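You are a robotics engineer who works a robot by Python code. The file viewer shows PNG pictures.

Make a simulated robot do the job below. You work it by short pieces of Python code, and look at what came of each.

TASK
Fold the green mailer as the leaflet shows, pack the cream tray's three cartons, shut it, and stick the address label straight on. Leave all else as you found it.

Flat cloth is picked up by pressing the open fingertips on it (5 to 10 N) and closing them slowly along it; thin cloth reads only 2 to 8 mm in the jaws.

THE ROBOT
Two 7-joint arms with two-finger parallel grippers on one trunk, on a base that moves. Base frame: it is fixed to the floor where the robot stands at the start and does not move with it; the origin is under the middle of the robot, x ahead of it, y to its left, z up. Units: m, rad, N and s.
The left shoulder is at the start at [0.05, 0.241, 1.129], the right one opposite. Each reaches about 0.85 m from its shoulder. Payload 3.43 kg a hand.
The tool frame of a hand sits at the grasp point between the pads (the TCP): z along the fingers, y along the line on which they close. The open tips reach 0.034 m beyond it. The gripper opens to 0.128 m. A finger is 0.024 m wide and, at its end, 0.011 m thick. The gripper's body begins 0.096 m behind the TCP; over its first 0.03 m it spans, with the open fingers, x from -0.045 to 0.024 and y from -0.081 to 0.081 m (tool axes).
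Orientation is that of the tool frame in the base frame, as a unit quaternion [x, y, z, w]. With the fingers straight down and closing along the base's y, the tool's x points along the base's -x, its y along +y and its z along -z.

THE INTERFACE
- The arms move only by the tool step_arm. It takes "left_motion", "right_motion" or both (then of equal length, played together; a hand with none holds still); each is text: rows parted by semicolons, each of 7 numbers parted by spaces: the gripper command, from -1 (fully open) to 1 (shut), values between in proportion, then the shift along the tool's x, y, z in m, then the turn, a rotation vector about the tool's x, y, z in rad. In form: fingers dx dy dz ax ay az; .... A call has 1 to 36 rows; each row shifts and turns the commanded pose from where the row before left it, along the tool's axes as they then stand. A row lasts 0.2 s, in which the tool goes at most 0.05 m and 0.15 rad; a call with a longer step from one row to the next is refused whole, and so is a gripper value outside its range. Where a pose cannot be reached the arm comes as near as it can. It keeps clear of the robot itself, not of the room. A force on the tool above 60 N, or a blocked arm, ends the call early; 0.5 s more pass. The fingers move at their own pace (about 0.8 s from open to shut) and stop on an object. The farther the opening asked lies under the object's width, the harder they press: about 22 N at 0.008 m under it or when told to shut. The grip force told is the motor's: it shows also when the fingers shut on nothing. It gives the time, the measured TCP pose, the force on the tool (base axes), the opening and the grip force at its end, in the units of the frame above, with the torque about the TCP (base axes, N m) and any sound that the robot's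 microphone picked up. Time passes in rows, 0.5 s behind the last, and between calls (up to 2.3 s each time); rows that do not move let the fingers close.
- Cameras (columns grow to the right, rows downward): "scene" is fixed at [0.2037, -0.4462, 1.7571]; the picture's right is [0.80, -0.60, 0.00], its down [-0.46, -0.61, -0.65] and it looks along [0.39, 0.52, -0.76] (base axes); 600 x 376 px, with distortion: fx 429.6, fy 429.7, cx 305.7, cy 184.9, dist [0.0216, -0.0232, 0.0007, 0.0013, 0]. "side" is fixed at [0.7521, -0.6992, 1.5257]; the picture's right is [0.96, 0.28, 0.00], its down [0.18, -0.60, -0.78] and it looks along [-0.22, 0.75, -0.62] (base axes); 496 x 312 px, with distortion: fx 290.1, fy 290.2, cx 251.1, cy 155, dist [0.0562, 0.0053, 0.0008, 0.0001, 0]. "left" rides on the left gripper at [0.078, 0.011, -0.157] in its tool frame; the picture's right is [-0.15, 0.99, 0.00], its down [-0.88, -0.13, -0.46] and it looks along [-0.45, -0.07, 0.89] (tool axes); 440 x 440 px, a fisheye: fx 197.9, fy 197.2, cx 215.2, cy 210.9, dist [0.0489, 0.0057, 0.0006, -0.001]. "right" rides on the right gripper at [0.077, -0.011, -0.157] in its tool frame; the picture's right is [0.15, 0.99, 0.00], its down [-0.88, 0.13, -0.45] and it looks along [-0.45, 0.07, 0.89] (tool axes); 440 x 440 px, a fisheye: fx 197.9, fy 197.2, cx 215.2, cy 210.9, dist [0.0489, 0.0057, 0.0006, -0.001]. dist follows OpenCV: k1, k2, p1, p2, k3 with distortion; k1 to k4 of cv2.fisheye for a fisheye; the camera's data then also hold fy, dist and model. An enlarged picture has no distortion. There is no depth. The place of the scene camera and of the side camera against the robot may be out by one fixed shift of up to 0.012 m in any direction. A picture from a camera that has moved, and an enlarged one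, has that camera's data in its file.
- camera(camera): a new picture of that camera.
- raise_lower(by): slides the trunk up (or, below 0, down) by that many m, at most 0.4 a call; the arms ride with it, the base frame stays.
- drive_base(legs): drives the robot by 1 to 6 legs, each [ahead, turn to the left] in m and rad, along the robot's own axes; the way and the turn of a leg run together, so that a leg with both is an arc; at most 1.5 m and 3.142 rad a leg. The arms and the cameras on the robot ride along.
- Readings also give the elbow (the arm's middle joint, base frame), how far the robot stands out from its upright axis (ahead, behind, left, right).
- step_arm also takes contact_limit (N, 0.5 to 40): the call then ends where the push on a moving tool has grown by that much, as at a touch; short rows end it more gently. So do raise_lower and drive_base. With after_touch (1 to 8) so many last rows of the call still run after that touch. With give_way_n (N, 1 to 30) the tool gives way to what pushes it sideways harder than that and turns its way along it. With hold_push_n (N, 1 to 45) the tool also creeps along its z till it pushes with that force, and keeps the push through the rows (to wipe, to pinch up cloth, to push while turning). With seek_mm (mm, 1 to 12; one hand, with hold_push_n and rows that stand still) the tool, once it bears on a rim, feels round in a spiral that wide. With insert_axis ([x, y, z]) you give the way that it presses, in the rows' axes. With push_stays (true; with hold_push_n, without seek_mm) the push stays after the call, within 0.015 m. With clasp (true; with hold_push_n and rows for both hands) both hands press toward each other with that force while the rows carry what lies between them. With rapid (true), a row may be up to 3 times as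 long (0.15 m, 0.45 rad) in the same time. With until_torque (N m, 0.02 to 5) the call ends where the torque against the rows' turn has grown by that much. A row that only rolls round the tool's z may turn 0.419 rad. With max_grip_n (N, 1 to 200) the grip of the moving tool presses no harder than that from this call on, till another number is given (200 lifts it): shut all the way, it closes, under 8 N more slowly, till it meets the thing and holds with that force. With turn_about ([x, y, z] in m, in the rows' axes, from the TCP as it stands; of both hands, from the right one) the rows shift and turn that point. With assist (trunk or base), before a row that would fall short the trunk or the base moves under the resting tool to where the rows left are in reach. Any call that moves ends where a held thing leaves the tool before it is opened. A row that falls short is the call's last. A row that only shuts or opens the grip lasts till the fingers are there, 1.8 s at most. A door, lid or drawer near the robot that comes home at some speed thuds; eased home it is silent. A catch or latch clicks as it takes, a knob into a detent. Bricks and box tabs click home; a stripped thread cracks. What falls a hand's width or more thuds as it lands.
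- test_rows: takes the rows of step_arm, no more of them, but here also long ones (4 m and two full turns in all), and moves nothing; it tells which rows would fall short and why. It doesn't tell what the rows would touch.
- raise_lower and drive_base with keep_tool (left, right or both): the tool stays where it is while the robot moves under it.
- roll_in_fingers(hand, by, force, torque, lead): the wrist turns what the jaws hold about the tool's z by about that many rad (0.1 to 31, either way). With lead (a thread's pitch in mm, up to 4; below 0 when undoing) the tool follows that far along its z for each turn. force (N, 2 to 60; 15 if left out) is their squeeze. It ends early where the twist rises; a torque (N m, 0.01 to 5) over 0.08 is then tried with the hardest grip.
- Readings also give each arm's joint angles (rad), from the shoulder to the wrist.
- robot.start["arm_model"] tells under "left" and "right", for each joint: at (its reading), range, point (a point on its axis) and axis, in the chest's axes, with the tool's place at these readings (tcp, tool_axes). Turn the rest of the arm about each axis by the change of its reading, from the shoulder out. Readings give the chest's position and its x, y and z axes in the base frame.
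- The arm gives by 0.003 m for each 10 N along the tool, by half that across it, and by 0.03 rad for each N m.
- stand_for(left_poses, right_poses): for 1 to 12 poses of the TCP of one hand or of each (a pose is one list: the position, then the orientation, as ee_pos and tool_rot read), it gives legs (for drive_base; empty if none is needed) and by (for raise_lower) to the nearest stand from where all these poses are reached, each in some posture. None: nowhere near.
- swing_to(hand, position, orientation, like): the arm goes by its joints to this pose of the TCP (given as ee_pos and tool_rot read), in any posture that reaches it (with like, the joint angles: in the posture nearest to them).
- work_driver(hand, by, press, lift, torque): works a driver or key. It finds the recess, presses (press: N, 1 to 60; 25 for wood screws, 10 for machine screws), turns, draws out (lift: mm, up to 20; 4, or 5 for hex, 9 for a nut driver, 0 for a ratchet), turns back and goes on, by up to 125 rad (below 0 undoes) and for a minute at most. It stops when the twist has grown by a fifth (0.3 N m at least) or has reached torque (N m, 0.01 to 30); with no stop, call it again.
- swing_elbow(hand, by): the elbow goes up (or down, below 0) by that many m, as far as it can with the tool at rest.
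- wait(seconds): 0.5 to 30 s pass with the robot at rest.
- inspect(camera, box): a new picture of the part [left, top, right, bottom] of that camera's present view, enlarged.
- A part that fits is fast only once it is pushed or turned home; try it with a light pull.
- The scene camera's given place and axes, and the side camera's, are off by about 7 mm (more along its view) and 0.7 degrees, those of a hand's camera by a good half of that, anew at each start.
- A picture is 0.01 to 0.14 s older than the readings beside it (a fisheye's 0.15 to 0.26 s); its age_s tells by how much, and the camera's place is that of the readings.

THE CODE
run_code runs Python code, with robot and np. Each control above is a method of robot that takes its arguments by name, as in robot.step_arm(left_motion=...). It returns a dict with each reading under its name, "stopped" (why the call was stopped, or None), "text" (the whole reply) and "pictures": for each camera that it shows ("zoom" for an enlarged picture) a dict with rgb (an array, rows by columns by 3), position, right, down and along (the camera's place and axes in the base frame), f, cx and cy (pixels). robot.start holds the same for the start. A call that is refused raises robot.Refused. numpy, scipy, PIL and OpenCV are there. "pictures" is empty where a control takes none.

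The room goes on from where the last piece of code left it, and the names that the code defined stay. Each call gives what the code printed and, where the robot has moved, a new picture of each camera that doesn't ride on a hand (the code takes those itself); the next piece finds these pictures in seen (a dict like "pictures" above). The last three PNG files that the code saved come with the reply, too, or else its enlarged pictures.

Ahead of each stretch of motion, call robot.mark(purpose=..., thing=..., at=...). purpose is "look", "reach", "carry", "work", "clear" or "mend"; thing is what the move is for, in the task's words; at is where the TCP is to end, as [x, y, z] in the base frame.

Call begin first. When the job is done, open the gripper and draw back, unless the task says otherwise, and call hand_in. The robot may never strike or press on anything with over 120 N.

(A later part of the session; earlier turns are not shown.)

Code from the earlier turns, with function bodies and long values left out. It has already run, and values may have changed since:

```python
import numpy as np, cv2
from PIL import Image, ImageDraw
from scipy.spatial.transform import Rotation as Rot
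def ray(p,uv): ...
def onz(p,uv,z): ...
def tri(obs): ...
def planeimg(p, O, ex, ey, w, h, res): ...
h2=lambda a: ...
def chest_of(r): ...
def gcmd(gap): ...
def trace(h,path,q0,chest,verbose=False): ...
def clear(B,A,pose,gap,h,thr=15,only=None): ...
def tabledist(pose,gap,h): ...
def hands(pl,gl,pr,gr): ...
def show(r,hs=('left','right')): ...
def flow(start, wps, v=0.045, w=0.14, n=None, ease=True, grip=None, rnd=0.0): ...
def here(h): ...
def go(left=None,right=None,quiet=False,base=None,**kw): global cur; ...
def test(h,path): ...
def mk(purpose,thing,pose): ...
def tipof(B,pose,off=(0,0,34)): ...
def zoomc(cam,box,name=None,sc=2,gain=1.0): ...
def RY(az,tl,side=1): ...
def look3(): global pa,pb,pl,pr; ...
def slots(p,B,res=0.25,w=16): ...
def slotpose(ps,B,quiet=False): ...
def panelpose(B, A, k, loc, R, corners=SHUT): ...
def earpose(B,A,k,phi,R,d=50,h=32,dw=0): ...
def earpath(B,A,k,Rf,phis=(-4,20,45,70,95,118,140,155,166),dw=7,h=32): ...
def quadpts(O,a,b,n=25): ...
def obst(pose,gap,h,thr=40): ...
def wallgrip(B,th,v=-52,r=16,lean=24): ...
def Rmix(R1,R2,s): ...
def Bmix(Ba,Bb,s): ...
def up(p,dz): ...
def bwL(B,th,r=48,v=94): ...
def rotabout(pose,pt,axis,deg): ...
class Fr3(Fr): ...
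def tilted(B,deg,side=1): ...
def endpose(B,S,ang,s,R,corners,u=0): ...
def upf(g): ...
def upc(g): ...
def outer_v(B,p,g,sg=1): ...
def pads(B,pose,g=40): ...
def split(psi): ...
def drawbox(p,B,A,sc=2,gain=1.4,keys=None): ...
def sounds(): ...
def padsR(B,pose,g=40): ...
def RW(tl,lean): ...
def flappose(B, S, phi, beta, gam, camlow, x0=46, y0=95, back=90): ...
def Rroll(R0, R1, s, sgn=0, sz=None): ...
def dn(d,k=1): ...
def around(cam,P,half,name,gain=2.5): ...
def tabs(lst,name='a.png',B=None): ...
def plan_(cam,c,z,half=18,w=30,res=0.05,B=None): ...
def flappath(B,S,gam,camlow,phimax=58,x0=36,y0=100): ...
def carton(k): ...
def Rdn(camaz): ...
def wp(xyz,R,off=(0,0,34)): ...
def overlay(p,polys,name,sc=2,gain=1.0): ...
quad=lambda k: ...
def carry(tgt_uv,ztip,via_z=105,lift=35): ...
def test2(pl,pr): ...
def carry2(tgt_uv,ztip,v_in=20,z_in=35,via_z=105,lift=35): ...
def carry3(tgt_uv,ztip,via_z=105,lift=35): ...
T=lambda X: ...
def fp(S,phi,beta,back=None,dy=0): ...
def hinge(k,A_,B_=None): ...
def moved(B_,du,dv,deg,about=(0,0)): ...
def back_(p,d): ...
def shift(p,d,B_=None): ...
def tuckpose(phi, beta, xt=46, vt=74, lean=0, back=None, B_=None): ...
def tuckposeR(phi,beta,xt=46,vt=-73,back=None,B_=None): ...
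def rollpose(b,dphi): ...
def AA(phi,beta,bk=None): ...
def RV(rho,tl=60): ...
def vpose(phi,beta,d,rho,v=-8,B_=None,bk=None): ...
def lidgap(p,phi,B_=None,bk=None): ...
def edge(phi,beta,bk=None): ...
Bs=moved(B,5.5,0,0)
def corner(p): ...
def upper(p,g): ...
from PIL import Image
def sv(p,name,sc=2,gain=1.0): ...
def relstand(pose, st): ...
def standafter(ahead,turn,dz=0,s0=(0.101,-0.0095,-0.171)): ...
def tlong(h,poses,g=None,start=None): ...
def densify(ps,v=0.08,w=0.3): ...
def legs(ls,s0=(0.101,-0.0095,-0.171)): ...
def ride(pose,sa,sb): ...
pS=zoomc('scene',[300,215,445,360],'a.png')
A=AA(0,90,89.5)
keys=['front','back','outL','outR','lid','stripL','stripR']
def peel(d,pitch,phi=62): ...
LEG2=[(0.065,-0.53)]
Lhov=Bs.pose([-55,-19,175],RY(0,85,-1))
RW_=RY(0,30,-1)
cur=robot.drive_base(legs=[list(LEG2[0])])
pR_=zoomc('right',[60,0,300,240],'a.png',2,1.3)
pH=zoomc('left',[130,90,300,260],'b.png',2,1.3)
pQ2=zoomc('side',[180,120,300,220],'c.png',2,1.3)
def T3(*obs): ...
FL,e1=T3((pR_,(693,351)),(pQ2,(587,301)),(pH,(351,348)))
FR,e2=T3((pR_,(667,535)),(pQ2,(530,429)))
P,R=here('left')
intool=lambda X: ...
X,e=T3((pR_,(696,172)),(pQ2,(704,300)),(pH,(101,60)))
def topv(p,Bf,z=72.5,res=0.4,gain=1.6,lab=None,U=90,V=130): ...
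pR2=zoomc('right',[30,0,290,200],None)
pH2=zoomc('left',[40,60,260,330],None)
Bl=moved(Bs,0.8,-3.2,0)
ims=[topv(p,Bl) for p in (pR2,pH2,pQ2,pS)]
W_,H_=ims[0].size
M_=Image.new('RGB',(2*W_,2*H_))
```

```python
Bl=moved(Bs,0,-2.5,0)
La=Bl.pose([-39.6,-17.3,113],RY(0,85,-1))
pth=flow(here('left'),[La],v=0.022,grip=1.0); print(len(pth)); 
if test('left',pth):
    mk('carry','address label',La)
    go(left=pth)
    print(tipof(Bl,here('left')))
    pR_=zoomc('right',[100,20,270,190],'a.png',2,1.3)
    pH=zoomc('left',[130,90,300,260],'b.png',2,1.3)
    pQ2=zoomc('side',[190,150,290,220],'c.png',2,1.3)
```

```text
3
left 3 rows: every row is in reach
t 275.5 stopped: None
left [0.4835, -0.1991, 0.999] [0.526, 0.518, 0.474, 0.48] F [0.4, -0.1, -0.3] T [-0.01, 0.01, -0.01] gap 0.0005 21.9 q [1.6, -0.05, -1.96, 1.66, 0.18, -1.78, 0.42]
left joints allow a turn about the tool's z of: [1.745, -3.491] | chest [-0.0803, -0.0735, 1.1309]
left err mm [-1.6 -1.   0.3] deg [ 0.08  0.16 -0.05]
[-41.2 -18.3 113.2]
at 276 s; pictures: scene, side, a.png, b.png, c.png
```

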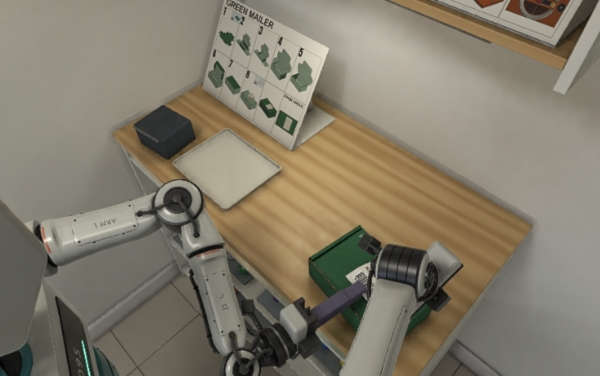

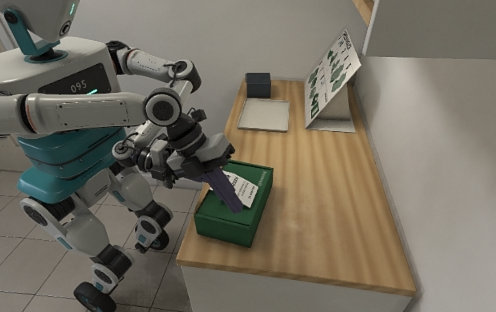

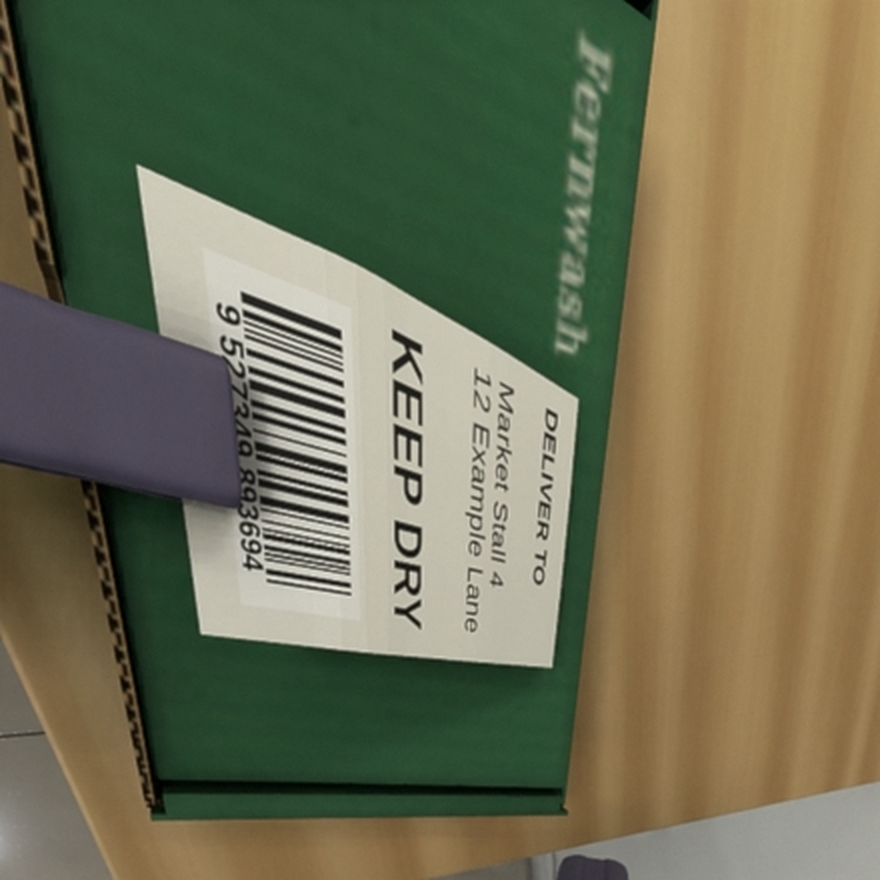

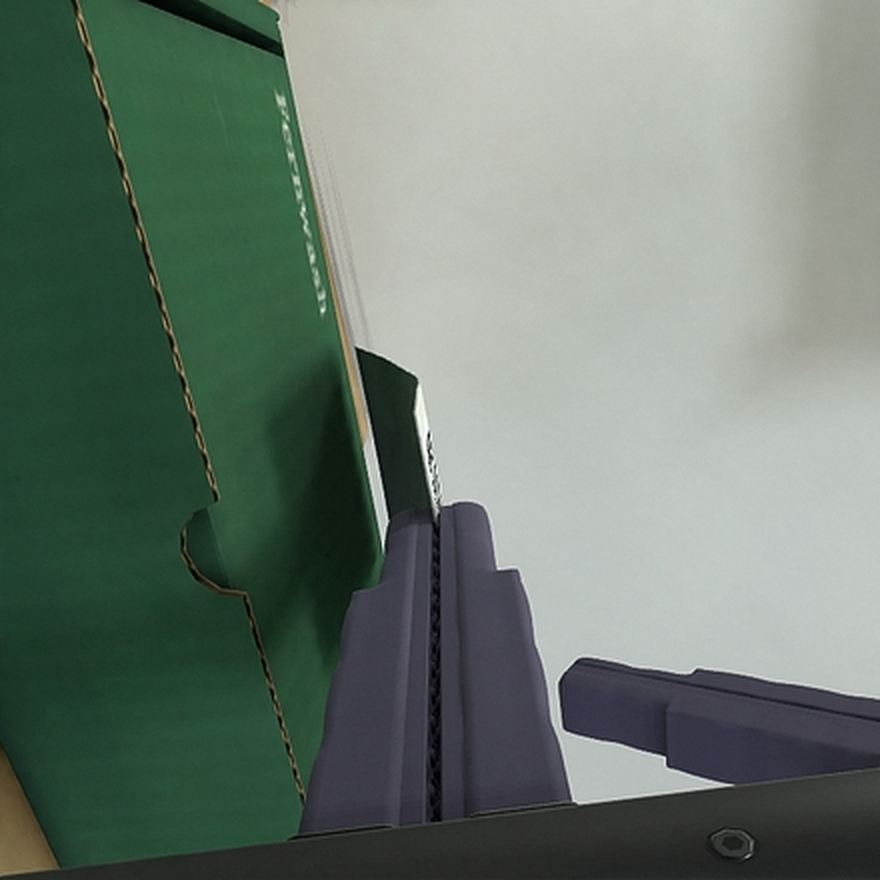

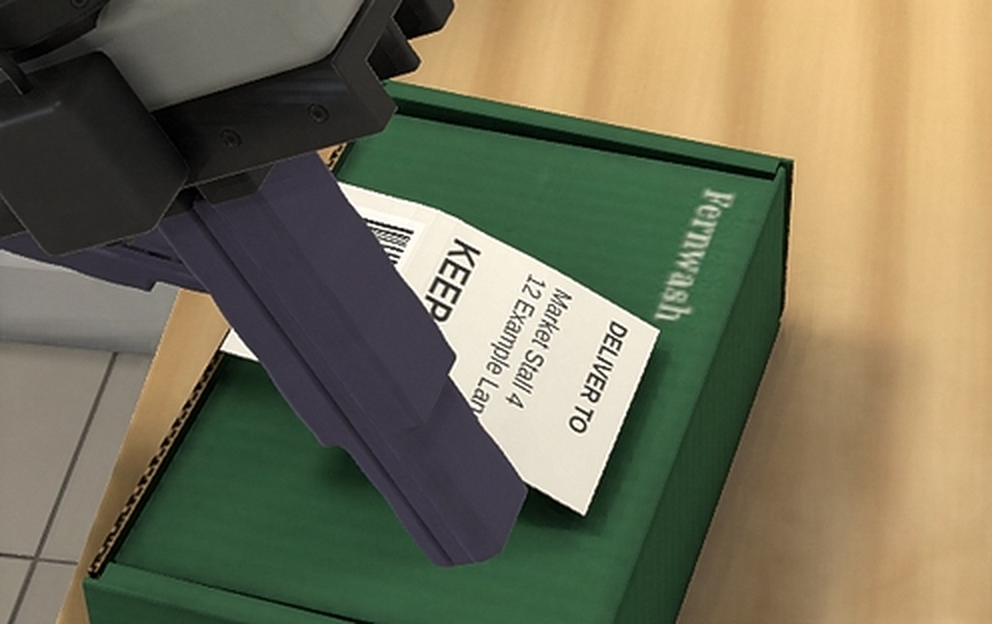

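```python
FL,e1=T3((pR_,(579,399)),(pQ2,(660,331)),(pH,(356,347)))
FR,e2=T3((pR_,(553,667)),(pQ2,(584,516)))
print('far left',Bl.b(FL).round(1),e1,'far right',Bl.b(FR).round(1),e2)
P,R=here('left')
for uv in [(136,164),(201,635)]:
    o,d=ray(pR_,h2(uv)); n_=R[:,1]; X=o+d*((P-o)@n_)/(d@n_); print('near',Bl.b(X).round(1),intool(X))
X,e=T3((pR_,(201,635)),(pQ2,(218,350))); print('near right tri',Bl.b(X).round(1),e)
# lid's back edge, right wall and front wall as the right camera sees them
for uv in [(656,30),(630,250),(597,520),(566,790),(566,814),(153,819),(20,130),(128,700)]: print(uv,Bl.b(onz(pR_,h2(uv),Bl.w([0,0,72.5])[2])).round(1))
```

```text
far left [55.9 17.5 80.4] [0.0007, 0.001, 0.0011] far right [ 55.8 -58.1  82. ] [0.0004, 0.0004]
near [-50.8  16.9 114.2] [35.2  0.  24.4]
near [-50.7 -58.2 114. ] [-39.9  -0.   24.5]
near right tri [-51.  -58.2 115.2] [0.0004, 0.0004]
(656, 30) [72.4 99.4 72.5]
(630, 250) [72.5 57.3 72.5]
(597, 520) [ 72.1 -10.2  72.5]
(566, 790) [  72.6 -104.7   72.5]
(566, 814) [  74.  -115.    72.5]
(153, 819) [ -69.9 -115.1   72.5]
(20, 130) [-69.9  28.2  72.5]
(128, 700) [-70.4 -80.6  72.5]
at 276 s; pictures: none, as the robot has not moved
```

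```python
vv=-18.3
pl=[Bl.pose([u,vv,z],RY(0,90-p,-1))+(1.0,) for u,z,p in [(-40.2,110,5),(-39.8,104.5,5),(-41.6,101,6.5),(-43,97.5,8),(-44.3,93.5,10.3),(-45.2,89.5,12.5),(-45.6,86.5,14),(-45.7,84.8,15)]]
OFFW=(0,-11,34)
def wipe(u,v,z): return Bl.pose([u,v,z],RW_,OFFW)
print(RW_.round(2))
Rab=wipe(27,-20.3,92)
pr=flow(here('right'),[wipe(35,-45,118),Rab],n=8,grip=1.0,rnd=0.015)
print([hands(a,0,b,0)[0] for a,b in zip(pl,pr)], hands(pl[-1],0,wipe(27,-20.3,71),0), hands(pl[-1],0,wipe(10,-20.3,71),0))
print([tipof(Bl,p,OFFW).tolist() for p in pr])
print(clear(Bl,A,pl[-1],0.0,'left',10),tabledist(pl[-1],0.0,'left'))
if test('left',pl) and test('right',pr):
    mk('carry','address label',pl[-1])
    go(left=pl,right=pr)
    print(tipof(Bl,here('left')),tipof(Bl,here('right'),OFFW))
    pR_=zoomc('right',[60,90,290,320],'a.png',2,1.3)
    pH=zoomc('left',[130,90,300,260],'b.png',2,1.3)
    pQ2=zoomc('side',[190,160,290,230],'c.png',2,1.3)
```

```text
[[-0.    0.87  0.5 ]
 [ 1.    0.    0.  ]
 [ 0.    0.5  -0.87]]
[np.float64(98.1), np.float64(88.1), np.float64(79.9), np.float64(73.8), np.float64(69.8), np.float64(64.8), np.float64(57.0), np.float64(53.1)] (np.float64(41.5), 'body') (np.float64(27.6), 'fing-')
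[[39.7, -111.1, 133.5], [38.6, -95.4, 129.8], [37.5, -79.7, 126.1], [36.4, -64.1, 122.5], [34.8, -49.2, 117.5], [32.2, -36.6, 108.9], [28.8, -25.7, 97.7], [27.0, -20.3, 92.0]]
{'front': (np.float64(7.4), 'tip-'), 'lid': (np.float64(1.7), 'tip-'), 'tuck': (np.float64(6.5), 'tip-')} 76.9
left 8 rows: every row is in reach
right 8 rows: every row is in reach
t 277.5 stopped: None
left [0.4799, -0.1968, 0.9767] [0.563, 0.557, 0.428, 0.436] F [0.3, -0.2, -0.4] T [-0.03, -0.01, 0.02] gap 0.0005 21.9 q [1.58, -0.02, -1.89, 1.66, 0.31, -1.72, 0.38]
right [0.5764, -0.1999, 1.0069] [0.688, 0.678, 0.181, 0.185] F [0.6, 0.6, 0.4] T [0.02, 0.01, -0.01] gap 0.0 17.5 q [1.99, 0.09, -2.06, 1.07, -1.37, 1.03, -0.74]
left joints allow a turn about the tool's z of: [2.094, -3.665] | right joints allow a turn about the tool's z of: [3.84, -2.269] | chest [-0.0809, -0.0753, 1.1318]
left err mm [-0.1  2.3  0.4] deg [-0.22 -0.29 -0.03]
right err mm [-1.7  2.5 -2.7] deg [-0.1   0.   -0.11]
[-45.8 -16.1  85.4] [ 25.3 -17.9  89.3]
at 277 s; pictures: scene, side, a.png, b.png, c.png
```

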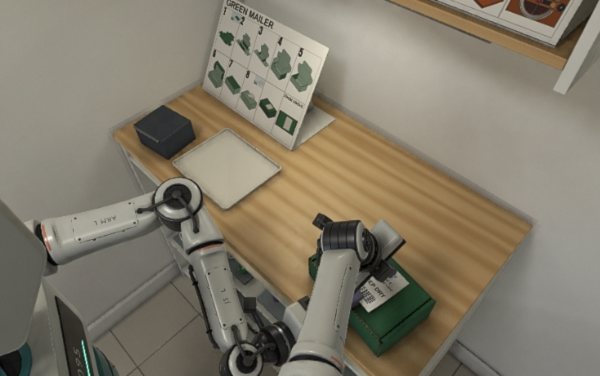

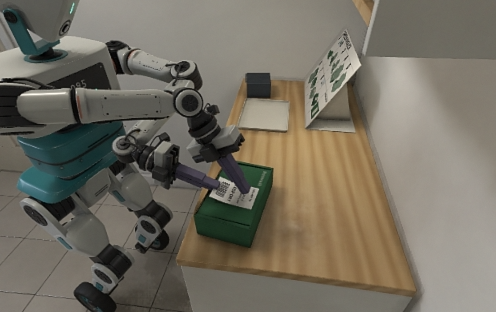

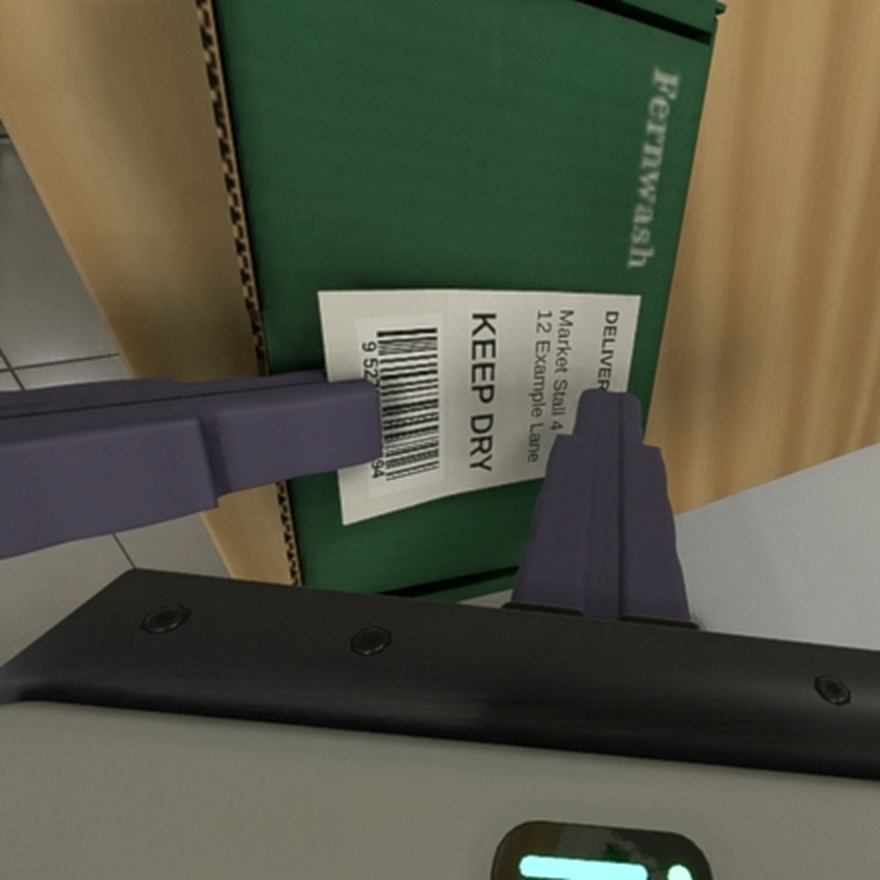

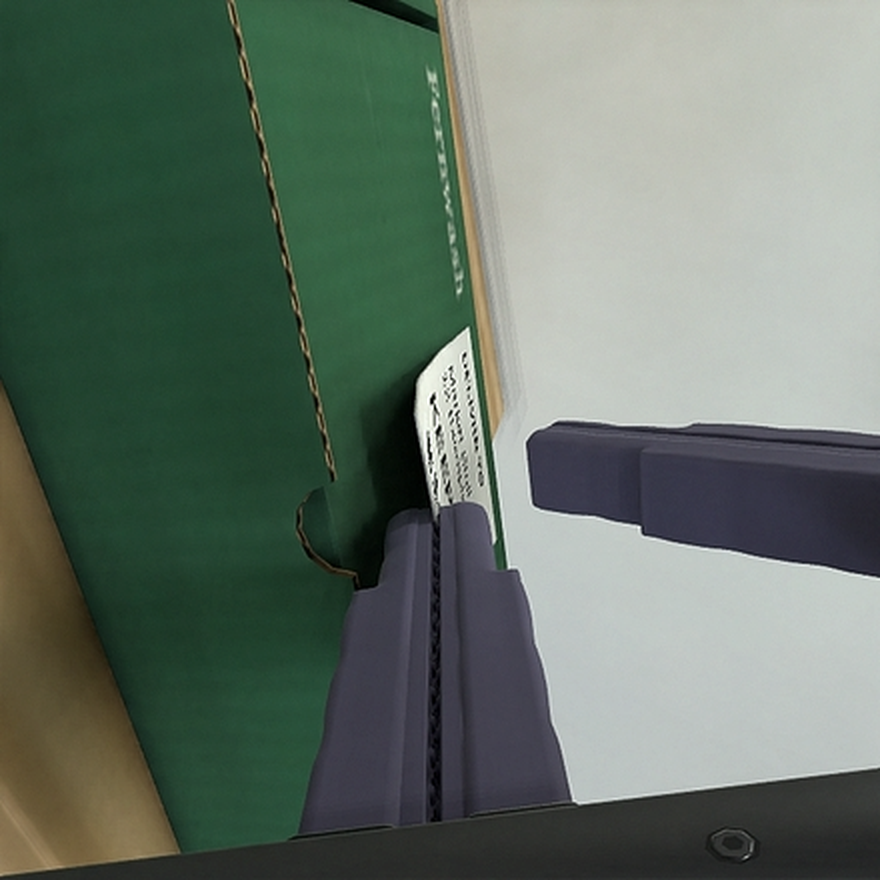

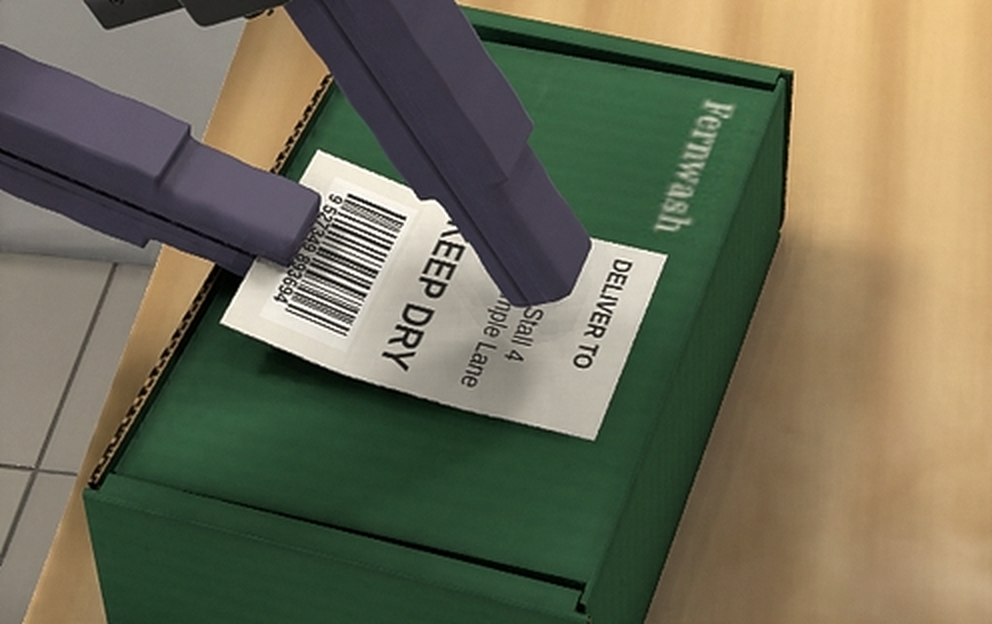

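```python
pS3=zoomc('scene',[335,250,435,350],None)
def mos(ims,name):
    W_,H_=ims[0].size; n=len(ims); M_=Image.new('RGB',(2*W_,((n+1)//2)*H_))
    for i,m_ in enumerate(ims): M_.paste(m_,((i%2)*W_,(i//2)*H_))
    M_.save(name)
mos([topv(p,Bl,72.5,0.4,1.3,True) for p in (pR_,pQ2,pS3)],'a.png')
for nm,ob in [('FL',[(pR_,(641,296)),(pQ2,(667,255))]),('NL',[(pR_,(318,291)),(pQ2,(316,150))]),('NR',[(pR_,(343,525)),(pQ2,(220,321))])]:
    X,e=T3(*ob); print(nm,Bl.b(X).round(1),e)
for uv in [(667,255),(596,440)]: print(Bl.b(onz(pQ2,h2(uv),Bl.w([0,0,73])[2])).round(1))
```

```text
FL [56.  20.8 72.5] [0.0012, 0.0012]
NL [-56.3  20.3  86.4] [0.0004, 0.0004]
NR [-55.9 -54.7  86.1] [0.0005, 0.0005]
[56.9 21.4 73. ]
[ 57.8 -54.5  73. ]
at 277 s; pictures: a.png
```

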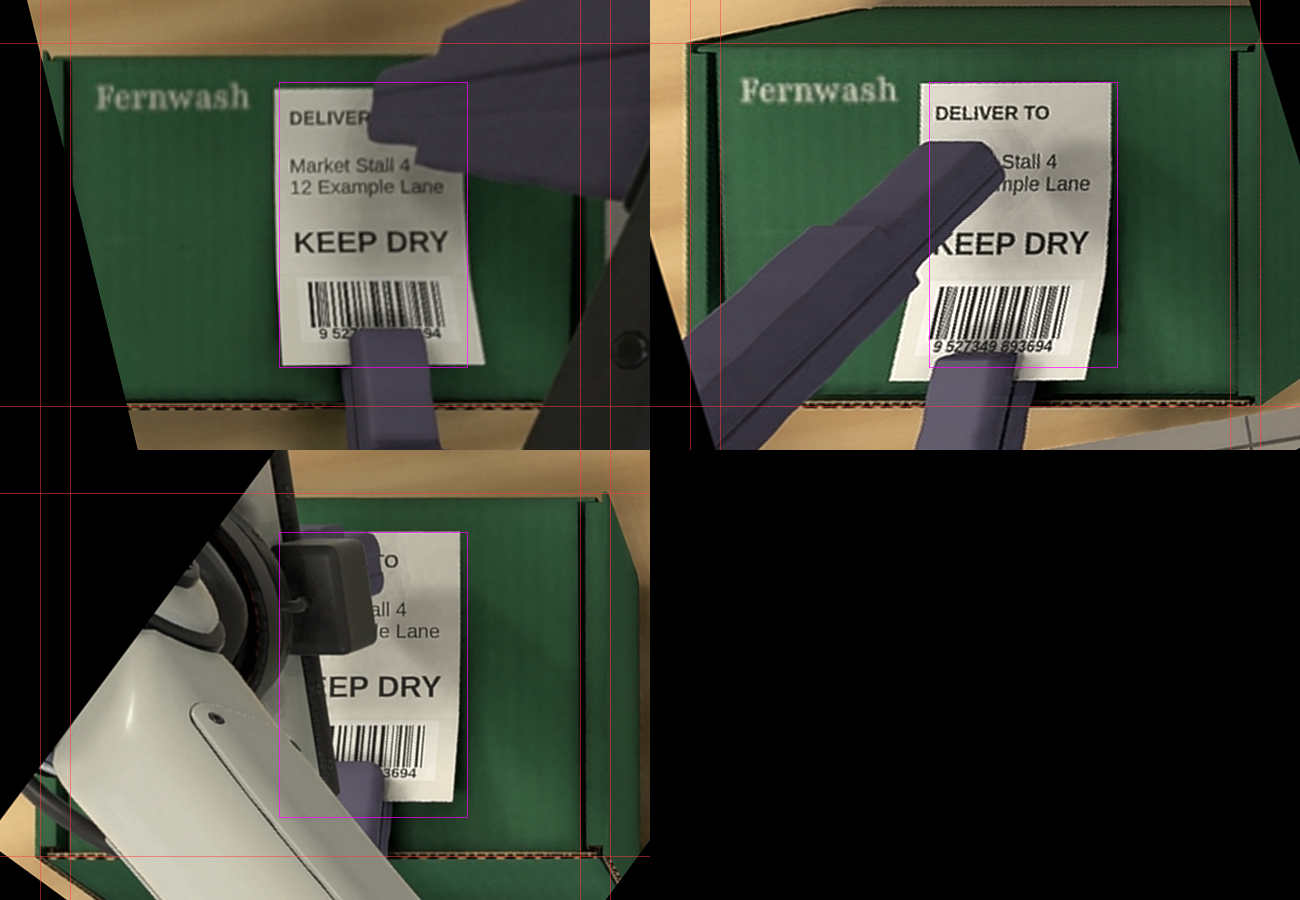

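```python
VC=-17.3
pr=[wipe(u,VC,z)+(1.0,) for u,z in [(22,82),(20,76),(20,73),(20,71),(20,69),(20,67.5),(20,66)]]
mk('work','address label',wipe(20,VC,70))
go(right=pr,contact_limit=5)
print(tipof(Bl,here('right'),OFFW),tipof(Bl,here('left')),cur['left_force'],[(k,v) for k,v in cur.items() if 'sound' in k])
pH=zoomc('left',[180,130,290,240],'b.png',2,1.3)
pQ2=zoomc('side',[190,160,290,230],'c.png',2,1.3)
```

```text
t 279.2 stopped: None
right [0.5717, -0.2005, 0.9889] [0.688, 0.678, 0.182, 0.184] F [-0.2, -1.2, 4.3] T [-0.01, 0.0, 0.07] gap 0.0 17.4 q [1.97, 0.1, -2.08, 1.12, -1.4, 0.99, -0.69]
right joints allow a turn about the tool's z of: [3.84, -2.269] | chest [-0.0813, -0.0754, 1.1319]
right err mm [ 0.6 -1.2  5.3] deg [ 0.05  0.   -0.07]
[ 20.6 -18.5  71.3] [-45.7 -16.2  85.6] [0.7, -0.3, 0.2] []
at 279 s; pictures: scene, side, b.png, c.png
```

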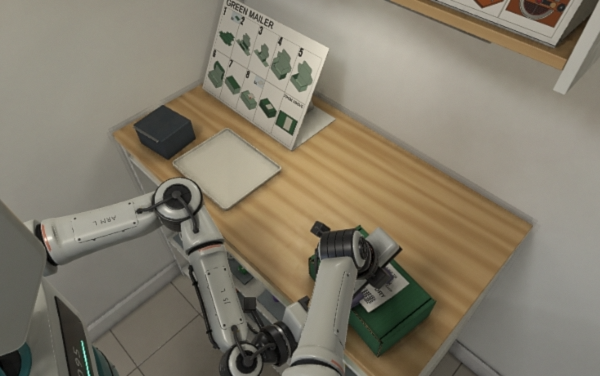

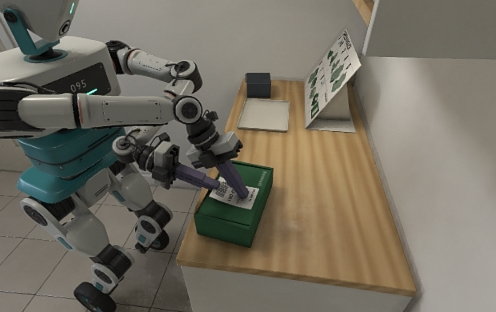

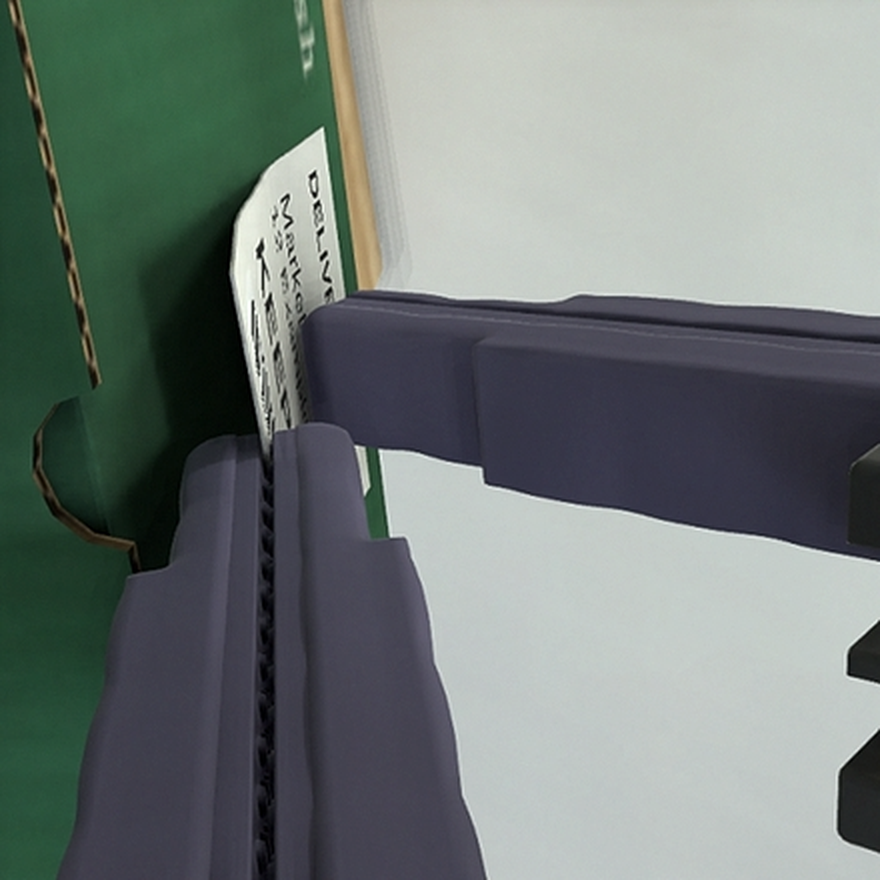

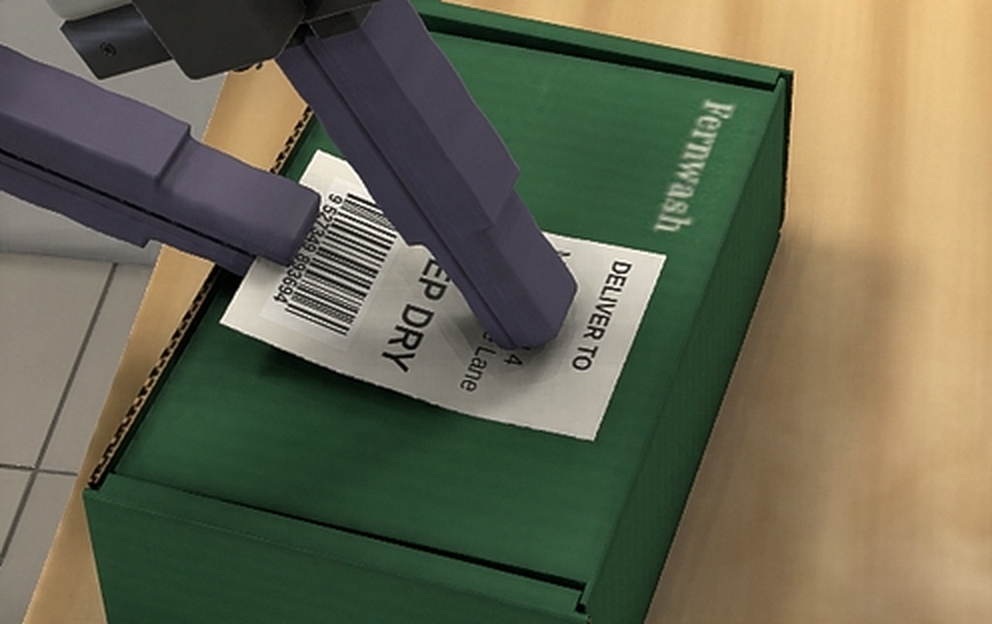

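```python
def rub(pts,N=6,v=12):
    # pts: (u,v) of the pressing edge; rows run in the lid's plane, the push is held straight down
    p0=here('right'); a=tipof(Bl,p0,OFFW); path=[]; last=a[:2]
    for b in pts:
        b=np.array(b,float); n=max(1,int(np.ceil(np.linalg.norm(b-last)/v)))
        for i in range(n):
            c=last+(b-last)*(i+1)/n; path.append(shift(p0,(c[0]-a[0],c[1]-a[1],0.028*(c[0]-a[0])),Bl)[:2]+(1.0,))
        last=b
    dn_=p0[1].T@np.array([0,0,-1.])
    mk('work','address label',path[-1])
    r=go(right=path,hold_push_n=N,insert_axis=[round(float(x),4) for x in dn_])
    print(len(path),'rows; edge at',tipof(Bl,here('right'),OFFW),[(k,v) for k,v in cur.items() if 'sound' in k]); return r
r=rub([(53,VC)],6,7); print(r['text'][:900])
pH=zoomc('left',[180,130,290,240],'b.png',2,1.3)
pQ2=zoomc('side',[190,160,290,230],'c.png',2,1.3)
```

```text
t 280.6 stopped: None
right [0.6007, -0.1994, 0.9903] [0.689, 0.679, 0.178, 0.181] F [-6.1, -0.9, 6.0] T [-0.01, 0.16, 0.02] gap 0.0 17.6 q [1.89, 0.02, -2.04, 0.87, -1.36, 1.04, -0.85]
right joints allow a turn about the tool's z of: [4.014, -2.094] | chest [-0.0812, -0.0748, 1.1311]
right err mm [-3.4  0.3  0.5] deg [-0.07  0.59 -0.02]
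5 rows; edge at [ 49.2 -17.1  72.6] []
time_s: 280.6
left_ee_pos: [0.4819, -0.1976, 0.974]
left_tool_rot: [0.563, 0.556, 0.428, 0.436]
left_force: [4.2, -0.2, -1.0]
left_wrist_torque: [0.0, -0.01, -0.09]
left_finger_gap: 0.0005
left_grasp_force: 22.3
left_joint angles: [1.581, -0.021, -1.892, 1.658, 0.304, -1.714, 0.377]
left_elbow: [0.3084, 0.0859, 1.1309]
right_ee_pos: [0.6007, -0.1994, 0.9903]
right_tool_rot: [0.689, 0.679, 0.178, 0.181]
right_force: [-6.1, -0.9, 6.0]
right_wrist_torque: [-0.01, 0.16, 0.02]
right_finger_gap: 0.0
right_grasp_force: 17.6
right_joint angles: [1.894, 0.019, -2.042, 0.874, -1.356, 1.04, -0.85]
right_elbow: [0.2313, -0.3496, 1.2195]
right joints allow a turn about the tool's z of: [4.014, -2.094]
trunk travel left (down, up): [-0.302, 0.099]
robot x, y, heading: [-0.0786, -0.0713, -0.148]
stands out: [0.72, 0.28, 0.296, 0.303]
chest position: [-0.0812, -0.0748, 1.1311]
chest axes: [[0.9891, -0.1
at 281 s; pictures: scene, side, b.png, c.png
```

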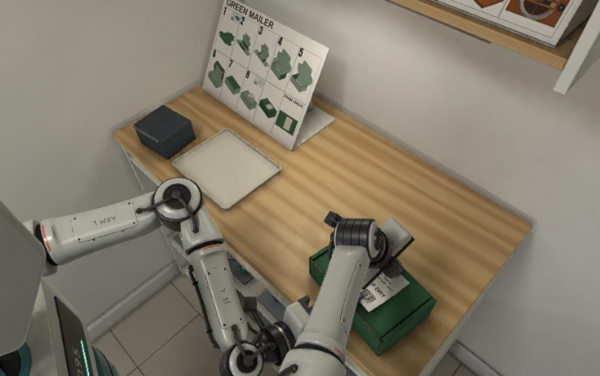

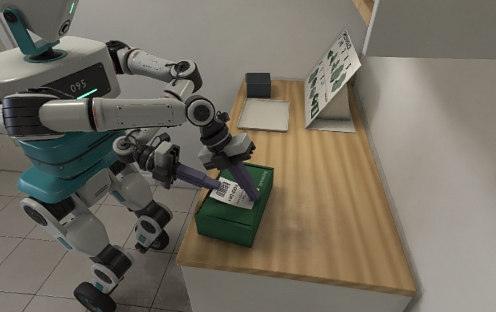

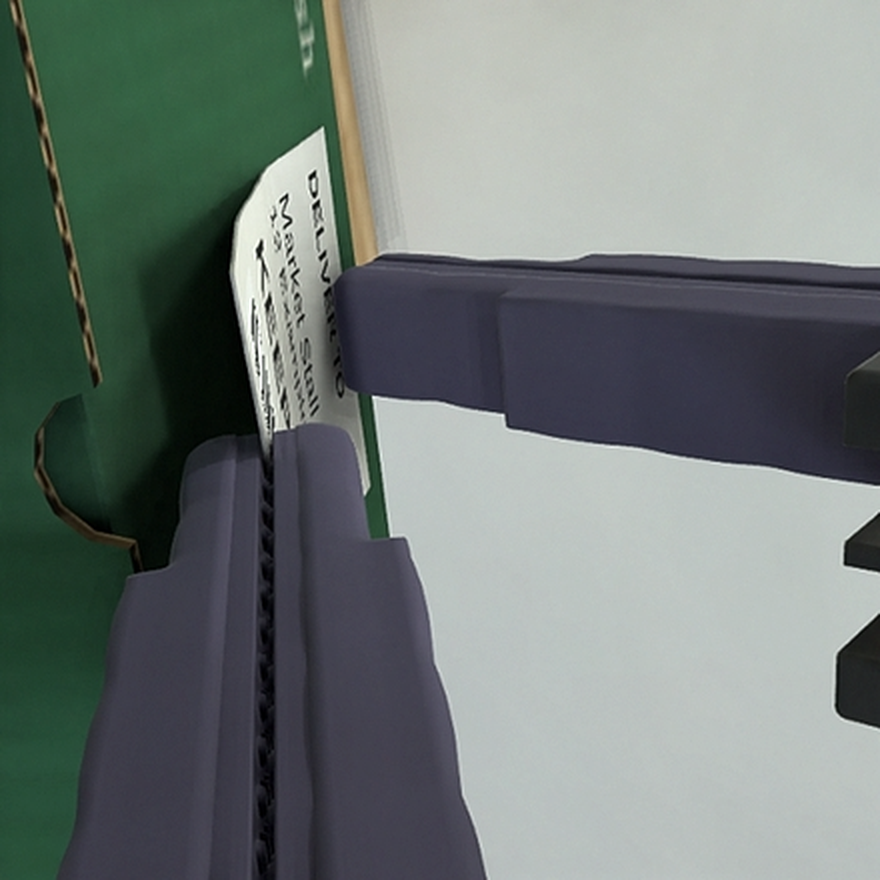

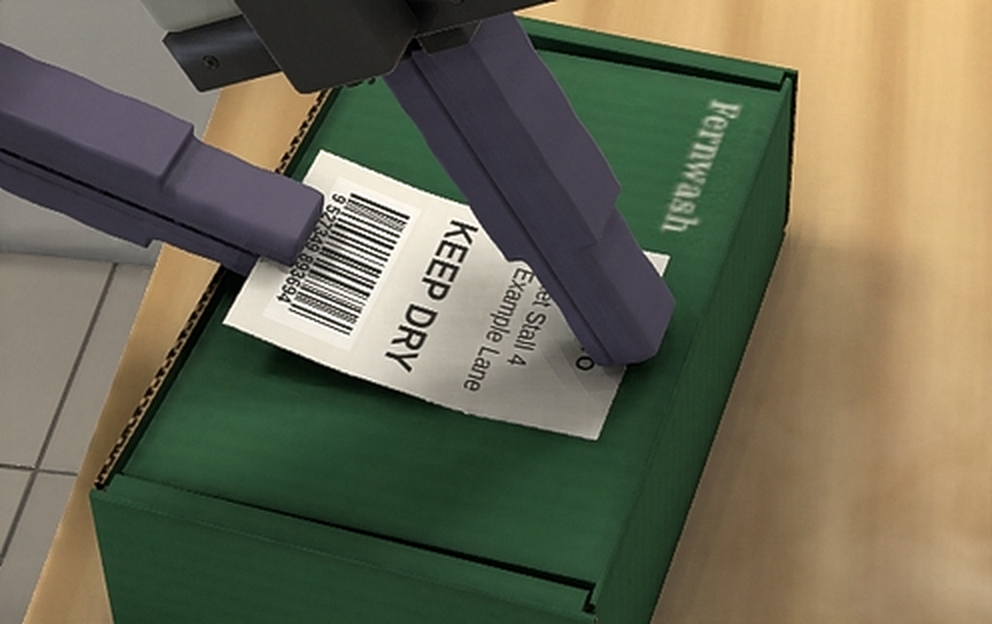

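```python
G6=gcmd(0.0065)
L0_=here('left'); R0_=here('right')
pl=[shift(L0_,(-0.5,0,0),Bl)[:2]+(1.0,)]+[shift(L0_,d,Bl)[:2]+(G6,) for d in [(-0.8,0,0.7),(-1,0,1.5),(-2,0,1.7),(-7,0,2),(-14,0,3),(-21,0,6),(-26,0,10)]]
pr=[shift(R0_,(-3,0,0),Bl)[:2]+(1.0,)]*len(pl)
print([clear(Bl,AA(-1.6,90,89.5),p,0.0065,'left',6) for p in pl[2:]])
mk('clear','address label',pl[-1])
go(left=pl,right=pr)
print(tipof(Bl,here('left')),tipof(Bl,here('right'),OFFW),[(k,v) for k,v in cur.items() if 'sound' in k])
pH=zoomc('left',[160,110,290,240],'b.png',2,1.3)
pQ2=zoomc('side',[190,160,290,230],'c.png',2,1.3)
```

```text
[{'front': (np.float64(3.7), 'tip-'), 'lid': (np.float64(1.2), 'tip-')}, {'front': (np.float64(3.6), 'tip-'), 'lid': (np.float64(1.8), 'tip-')}, {'front': (np.float64(2.6), 'tip-'), 'lid': (np.float64(2.1), 'tip-'), 'tuck': (np.float64(5.5), 'tip-')}, {'front': (np.float64(1.8), 'tip-'), 'lid': (np.float64(3.3), 'tip-'), 'tuck': (np.float64(4.7), 'tip-')}, {'front': (np.float64(3.0), 'tip-')}, {}]
t 283.1 stopped: None
left [0.4545, -0.1965, 0.986] [0.565, 0.556, 0.429, 0.433] F [-1.0, 0.3, -1.0] T [-0.01, -0.01, 0.01] gap 0.0065 0.1 q [1.59, -0.03, -1.86, 1.74, 0.33, -1.8, 0.37]
right [0.6005, -0.1994, 0.9901] [0.688, 0.678, 0.182, 0.183] F [-1.4, -0.2, 5.9] T [-0.02, -0.03, 0.02] gap 0.0 16.8 q [1.9, 0.03, -2.05, 0.9, -1.37, 1.02, -0.83]
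left joints allow a turn about the tool's z of: [2.094, -3.665] | right joints allow a turn about the tool's z of: [4.014, -2.094] | chest [-0.0811, -0.0748, 1.1311]
left err mm [-1.4  0.8  2. ] deg [0.36 0.22 0.07]
right err mm [ 2.8 -0.  -0.2] deg [ 0.15 -0.51  0.04]
[-71.2 -16.1  94.6] [ 49.3 -17.   72.4] []
at 283 s; pictures: scene, side, b.png, c.png
```

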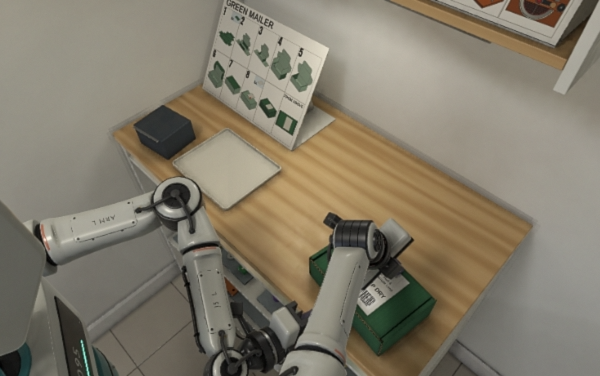

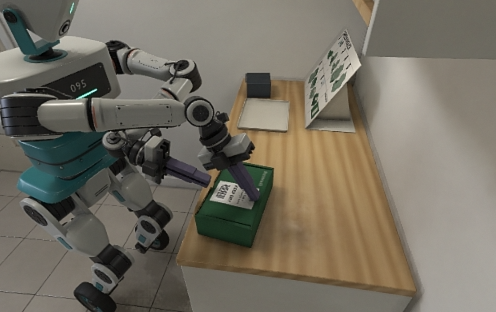

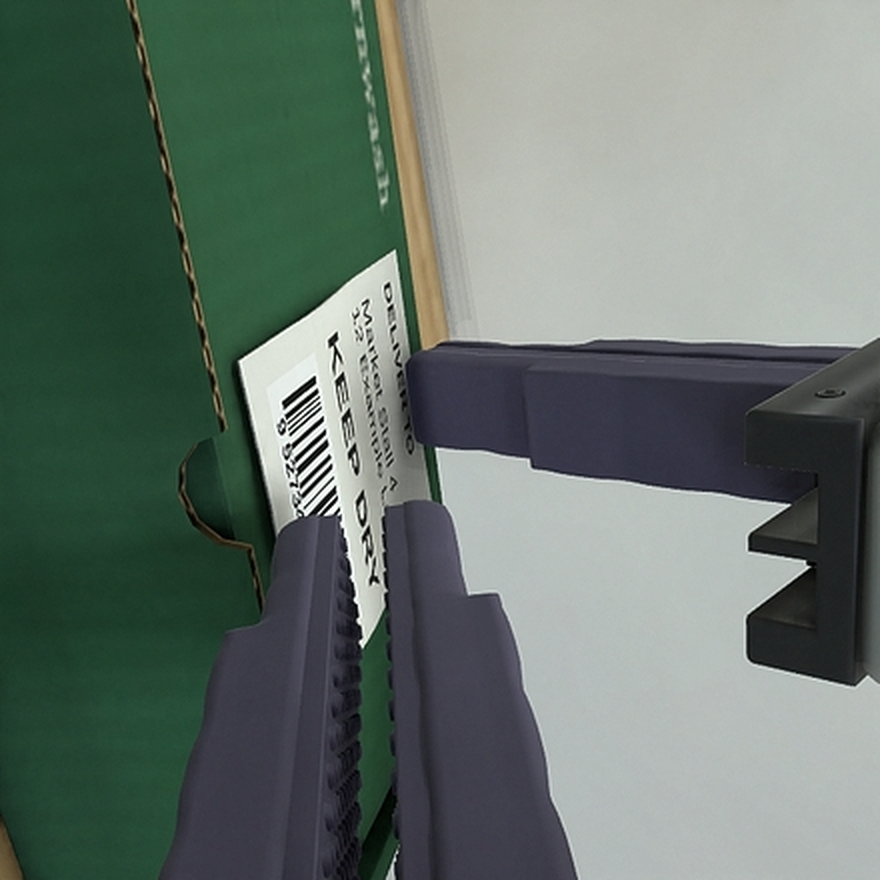

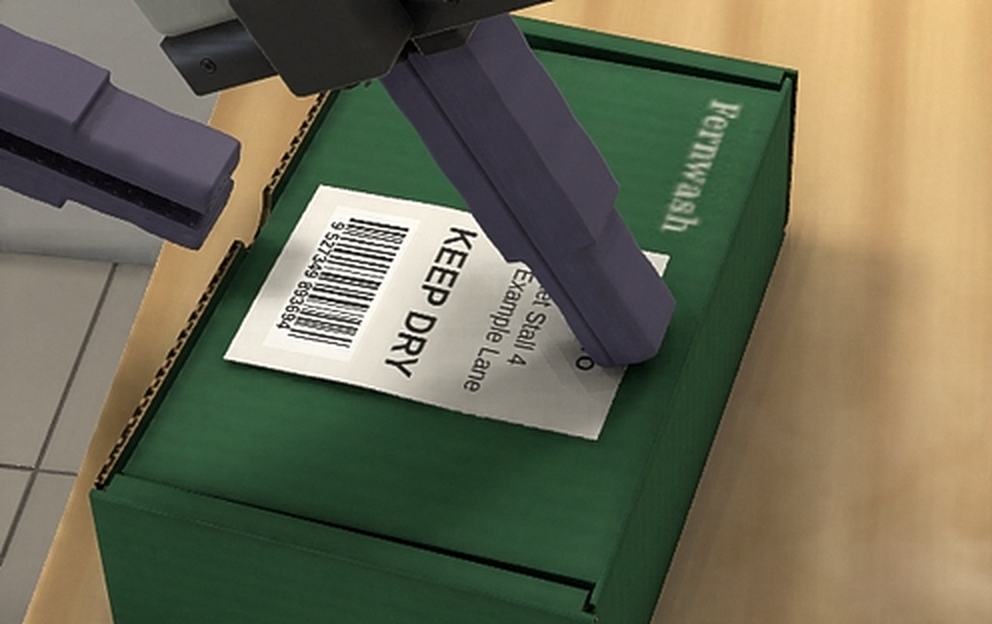

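```python
VC=-17.0
lanes=[(50,VC),(0,VC),(-54,VC),(-54,VC+27),(0,VC+27),(55,VC+27),(55,VC-27),(0,VC-27),(-57,VC-27)]
Rws=[wipe(u,v,72) for u,v in lanes]
chs=chest_of(cur)
tR=trace('right',Rws,cur['right_joint angles'],chs); print('R',[round(x[1],4) for x in tR],round(min(x[3].min() for x in tR),2))
for az,tl,u,v in [(-30,70,0,65),(-40,70,0,65),(-45,65,0,65),(-50,65,0,65),(-60,65,0,65),(-45,65,10,70),(-45,55,0,70),(-60,55,0,70),(-45,75,0,70)]:
    Lp=Bl.pose([u,v,71.5],RY(az,tl,-1),OFFW)
    t=trace('left',densify([here('left'),up(Lp,15),Lp]),cur['left_joint angles'],chs)
    print(az,tl,u,v,min(hands(Lp,0.0,r,0)  for r in Rws),round(max(x[1] for x in t),4),t[-1][0].round(2),clear(Bl,AA(-1.6,90,89.5),Lp,0,'left',8,only=['front','outL','stripL']),tabledist(Lp,0,'left'))
```

```text
R [np.float64(0.0), np.float64(0.0), np.float64(0.0), np.float64(0.0), np.float64(0.0), np.float64(0.0), np.float64(0.0), np.float64(0.0), np.float64(0.0)] 0.33
-30 70 0 65 (np.float64(23.0), 'cam') 0.0 [ 1.72  0.64 -2.    1.94  0.15 -0.83  0.18] {} 67.0
-40 70 0 65 (np.float64(26.9), 'cam') 0.0 [ 1.74  0.72 -2.03  1.89  0.09 -0.54  0.14] {} 67.0
-45 65 0 65 (np.float64(23.2), 'cam') 0.0 [ 1.83  0.71 -2.08  1.83  0.37 -0.37 -0.09] {} 74.2
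-50 65 0 65 (np.float64(28.2), 'tip-') 0.0 [ 1.87  0.71 -2.14  1.77  0.37 -0.21 -0.12] {} 74.2
-60 65 0 65 (np.float64(28.9), 'tip-') 0.0 [ 1.91  0.69 -2.24  1.64  0.33  0.1  -0.11] {} 74.2
-45 65 10 70 (np.float64(27.2), 'cam') 0.0 [ 1.84  0.71 -2.09  1.79  0.38 -0.33 -0.11] {} 74.2
-45 55 0 70 (np.float64(9.1), 'cam') 0.0002 [ 1.97  0.63 -2.15  1.75  1.04 -0.37 -0.61] {} 74.2
-60 55 0 70 (np.float64(9.9), 'cam') 0.0 [ 1.8   0.71 -1.95  1.58  1.96 -0.4  -1.81] {} 74.2
-45 75 0 70 (np.float64(35.5), 'tip-') 0.0 [ 1.67  0.79 -2.01  1.86 -0.25 -0.41  0.34] {'outL': (np.float64(4.4), 'fing-'), 'stripL': (np.float64(3.5), 'fing-')} 54.7
at 283 s; pictures: none, as the robot has not moved
```

```python
RLp=RY(-40,70,-1)
Lp=Bl.pose([0,69,74.5],RLp,OFFW)
pl=flow(here('left'),[Bl.pose([-62,32,93],RY(-15,73,-1),OFFW),Bl.pose([-8,68,88],RY(-38,70,-1),OFFW),Lp],v=0.03,w=0.12,grip=1.0,rnd=0.012)
print([tipof(Bl,p,OFFW).tolist() for p in pl]); print([hands(p,0,here('right'),0)[0] for p in pl])
if test('left',pl):
    mk('reach','green mailer',Lp)
    go(left=pl); print(tipof(Bl,here('left'),OFFW))
    p0=here('left'); dn_=p0[1].T@np.array([0,0,-1.])
    mk('work','green mailer',up(p0,-3))
    r=go(left=[p0+(1.0,)]*6,hold_push_n=12,push_stays=True,insert_axis=[round(float(x),4) for x in dn_])
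    print(tipof(Bl,here('left'),OFFW),tipof(Bl,here('right'),OFFW),cur['right_force'],[(k,v) for k,v in cur.items() if 'sound' in k])
    pQ2=zoomc('side',[190,150,290,230],'c.png',2,1.3)
```

```text
[[-71.5, -6.5, 85.7], [-66.6, 12.5, 89.3], [-60.9, 30.4, 92.3], [-47.9, 40.9, 91.7], [-33.8, 50.1, 90.4], [-20.0, 59.5, 89.1], [-6.5, 67.5, 83.8], [0.0, 69.0, 74.5]]
[np.float64(49.5), np.float64(45.3), np.float64(43.2), np.float64(47.4), np.float64(54.5), np.float64(54.6), np.float64(50.5), np.float64(52.0)]
left 8 rows: every row is in reach
t 285.1 stopped: None
left [0.5377, -0.0929, 0.98] [0.743, 0.341, 0.24, 0.524] F [0.8, 0.9, 0.1] T [-0.01, 0.03, 0.0] gap 0.0 18.1 q [1.74, 0.74, -2.03, 1.9, 0.07, -0.54, 0.14]
left joints allow a turn about the tool's z of: [3.84, -5.061] | chest [-0.0813, -0.0752, 1.1327]
left err mm [-0.7  1.5  0.8] deg [-0.27 -0.25  0.03]
[-0.6 70.4 75.5]
t 286.5 stopped: None
left [0.5379, -0.094, 0.9732] [0.738, 0.338, 0.244, 0.531] F [-1.8, 1.0, 11.2] T [-0.16, -0.21, 0.0] gap 0.0 17.6 q [1.68, 0.74, -2.0, 1.89, 0.01, -0.54, 0.16]
left joints allow a turn about the tool's z of: [3.84, -5.061] | chest [-0.081, -0.0744, 1.1343]
left err mm [ 0.2 -1.1 -6.8] deg [-0.66 -0.93 -0.01]
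[-0.  69.1 69.3] [ 49.4 -17.   72.5] [0.9, 0.5, 5.2] []
at 287 s; pictures: scene, side, c.png
```

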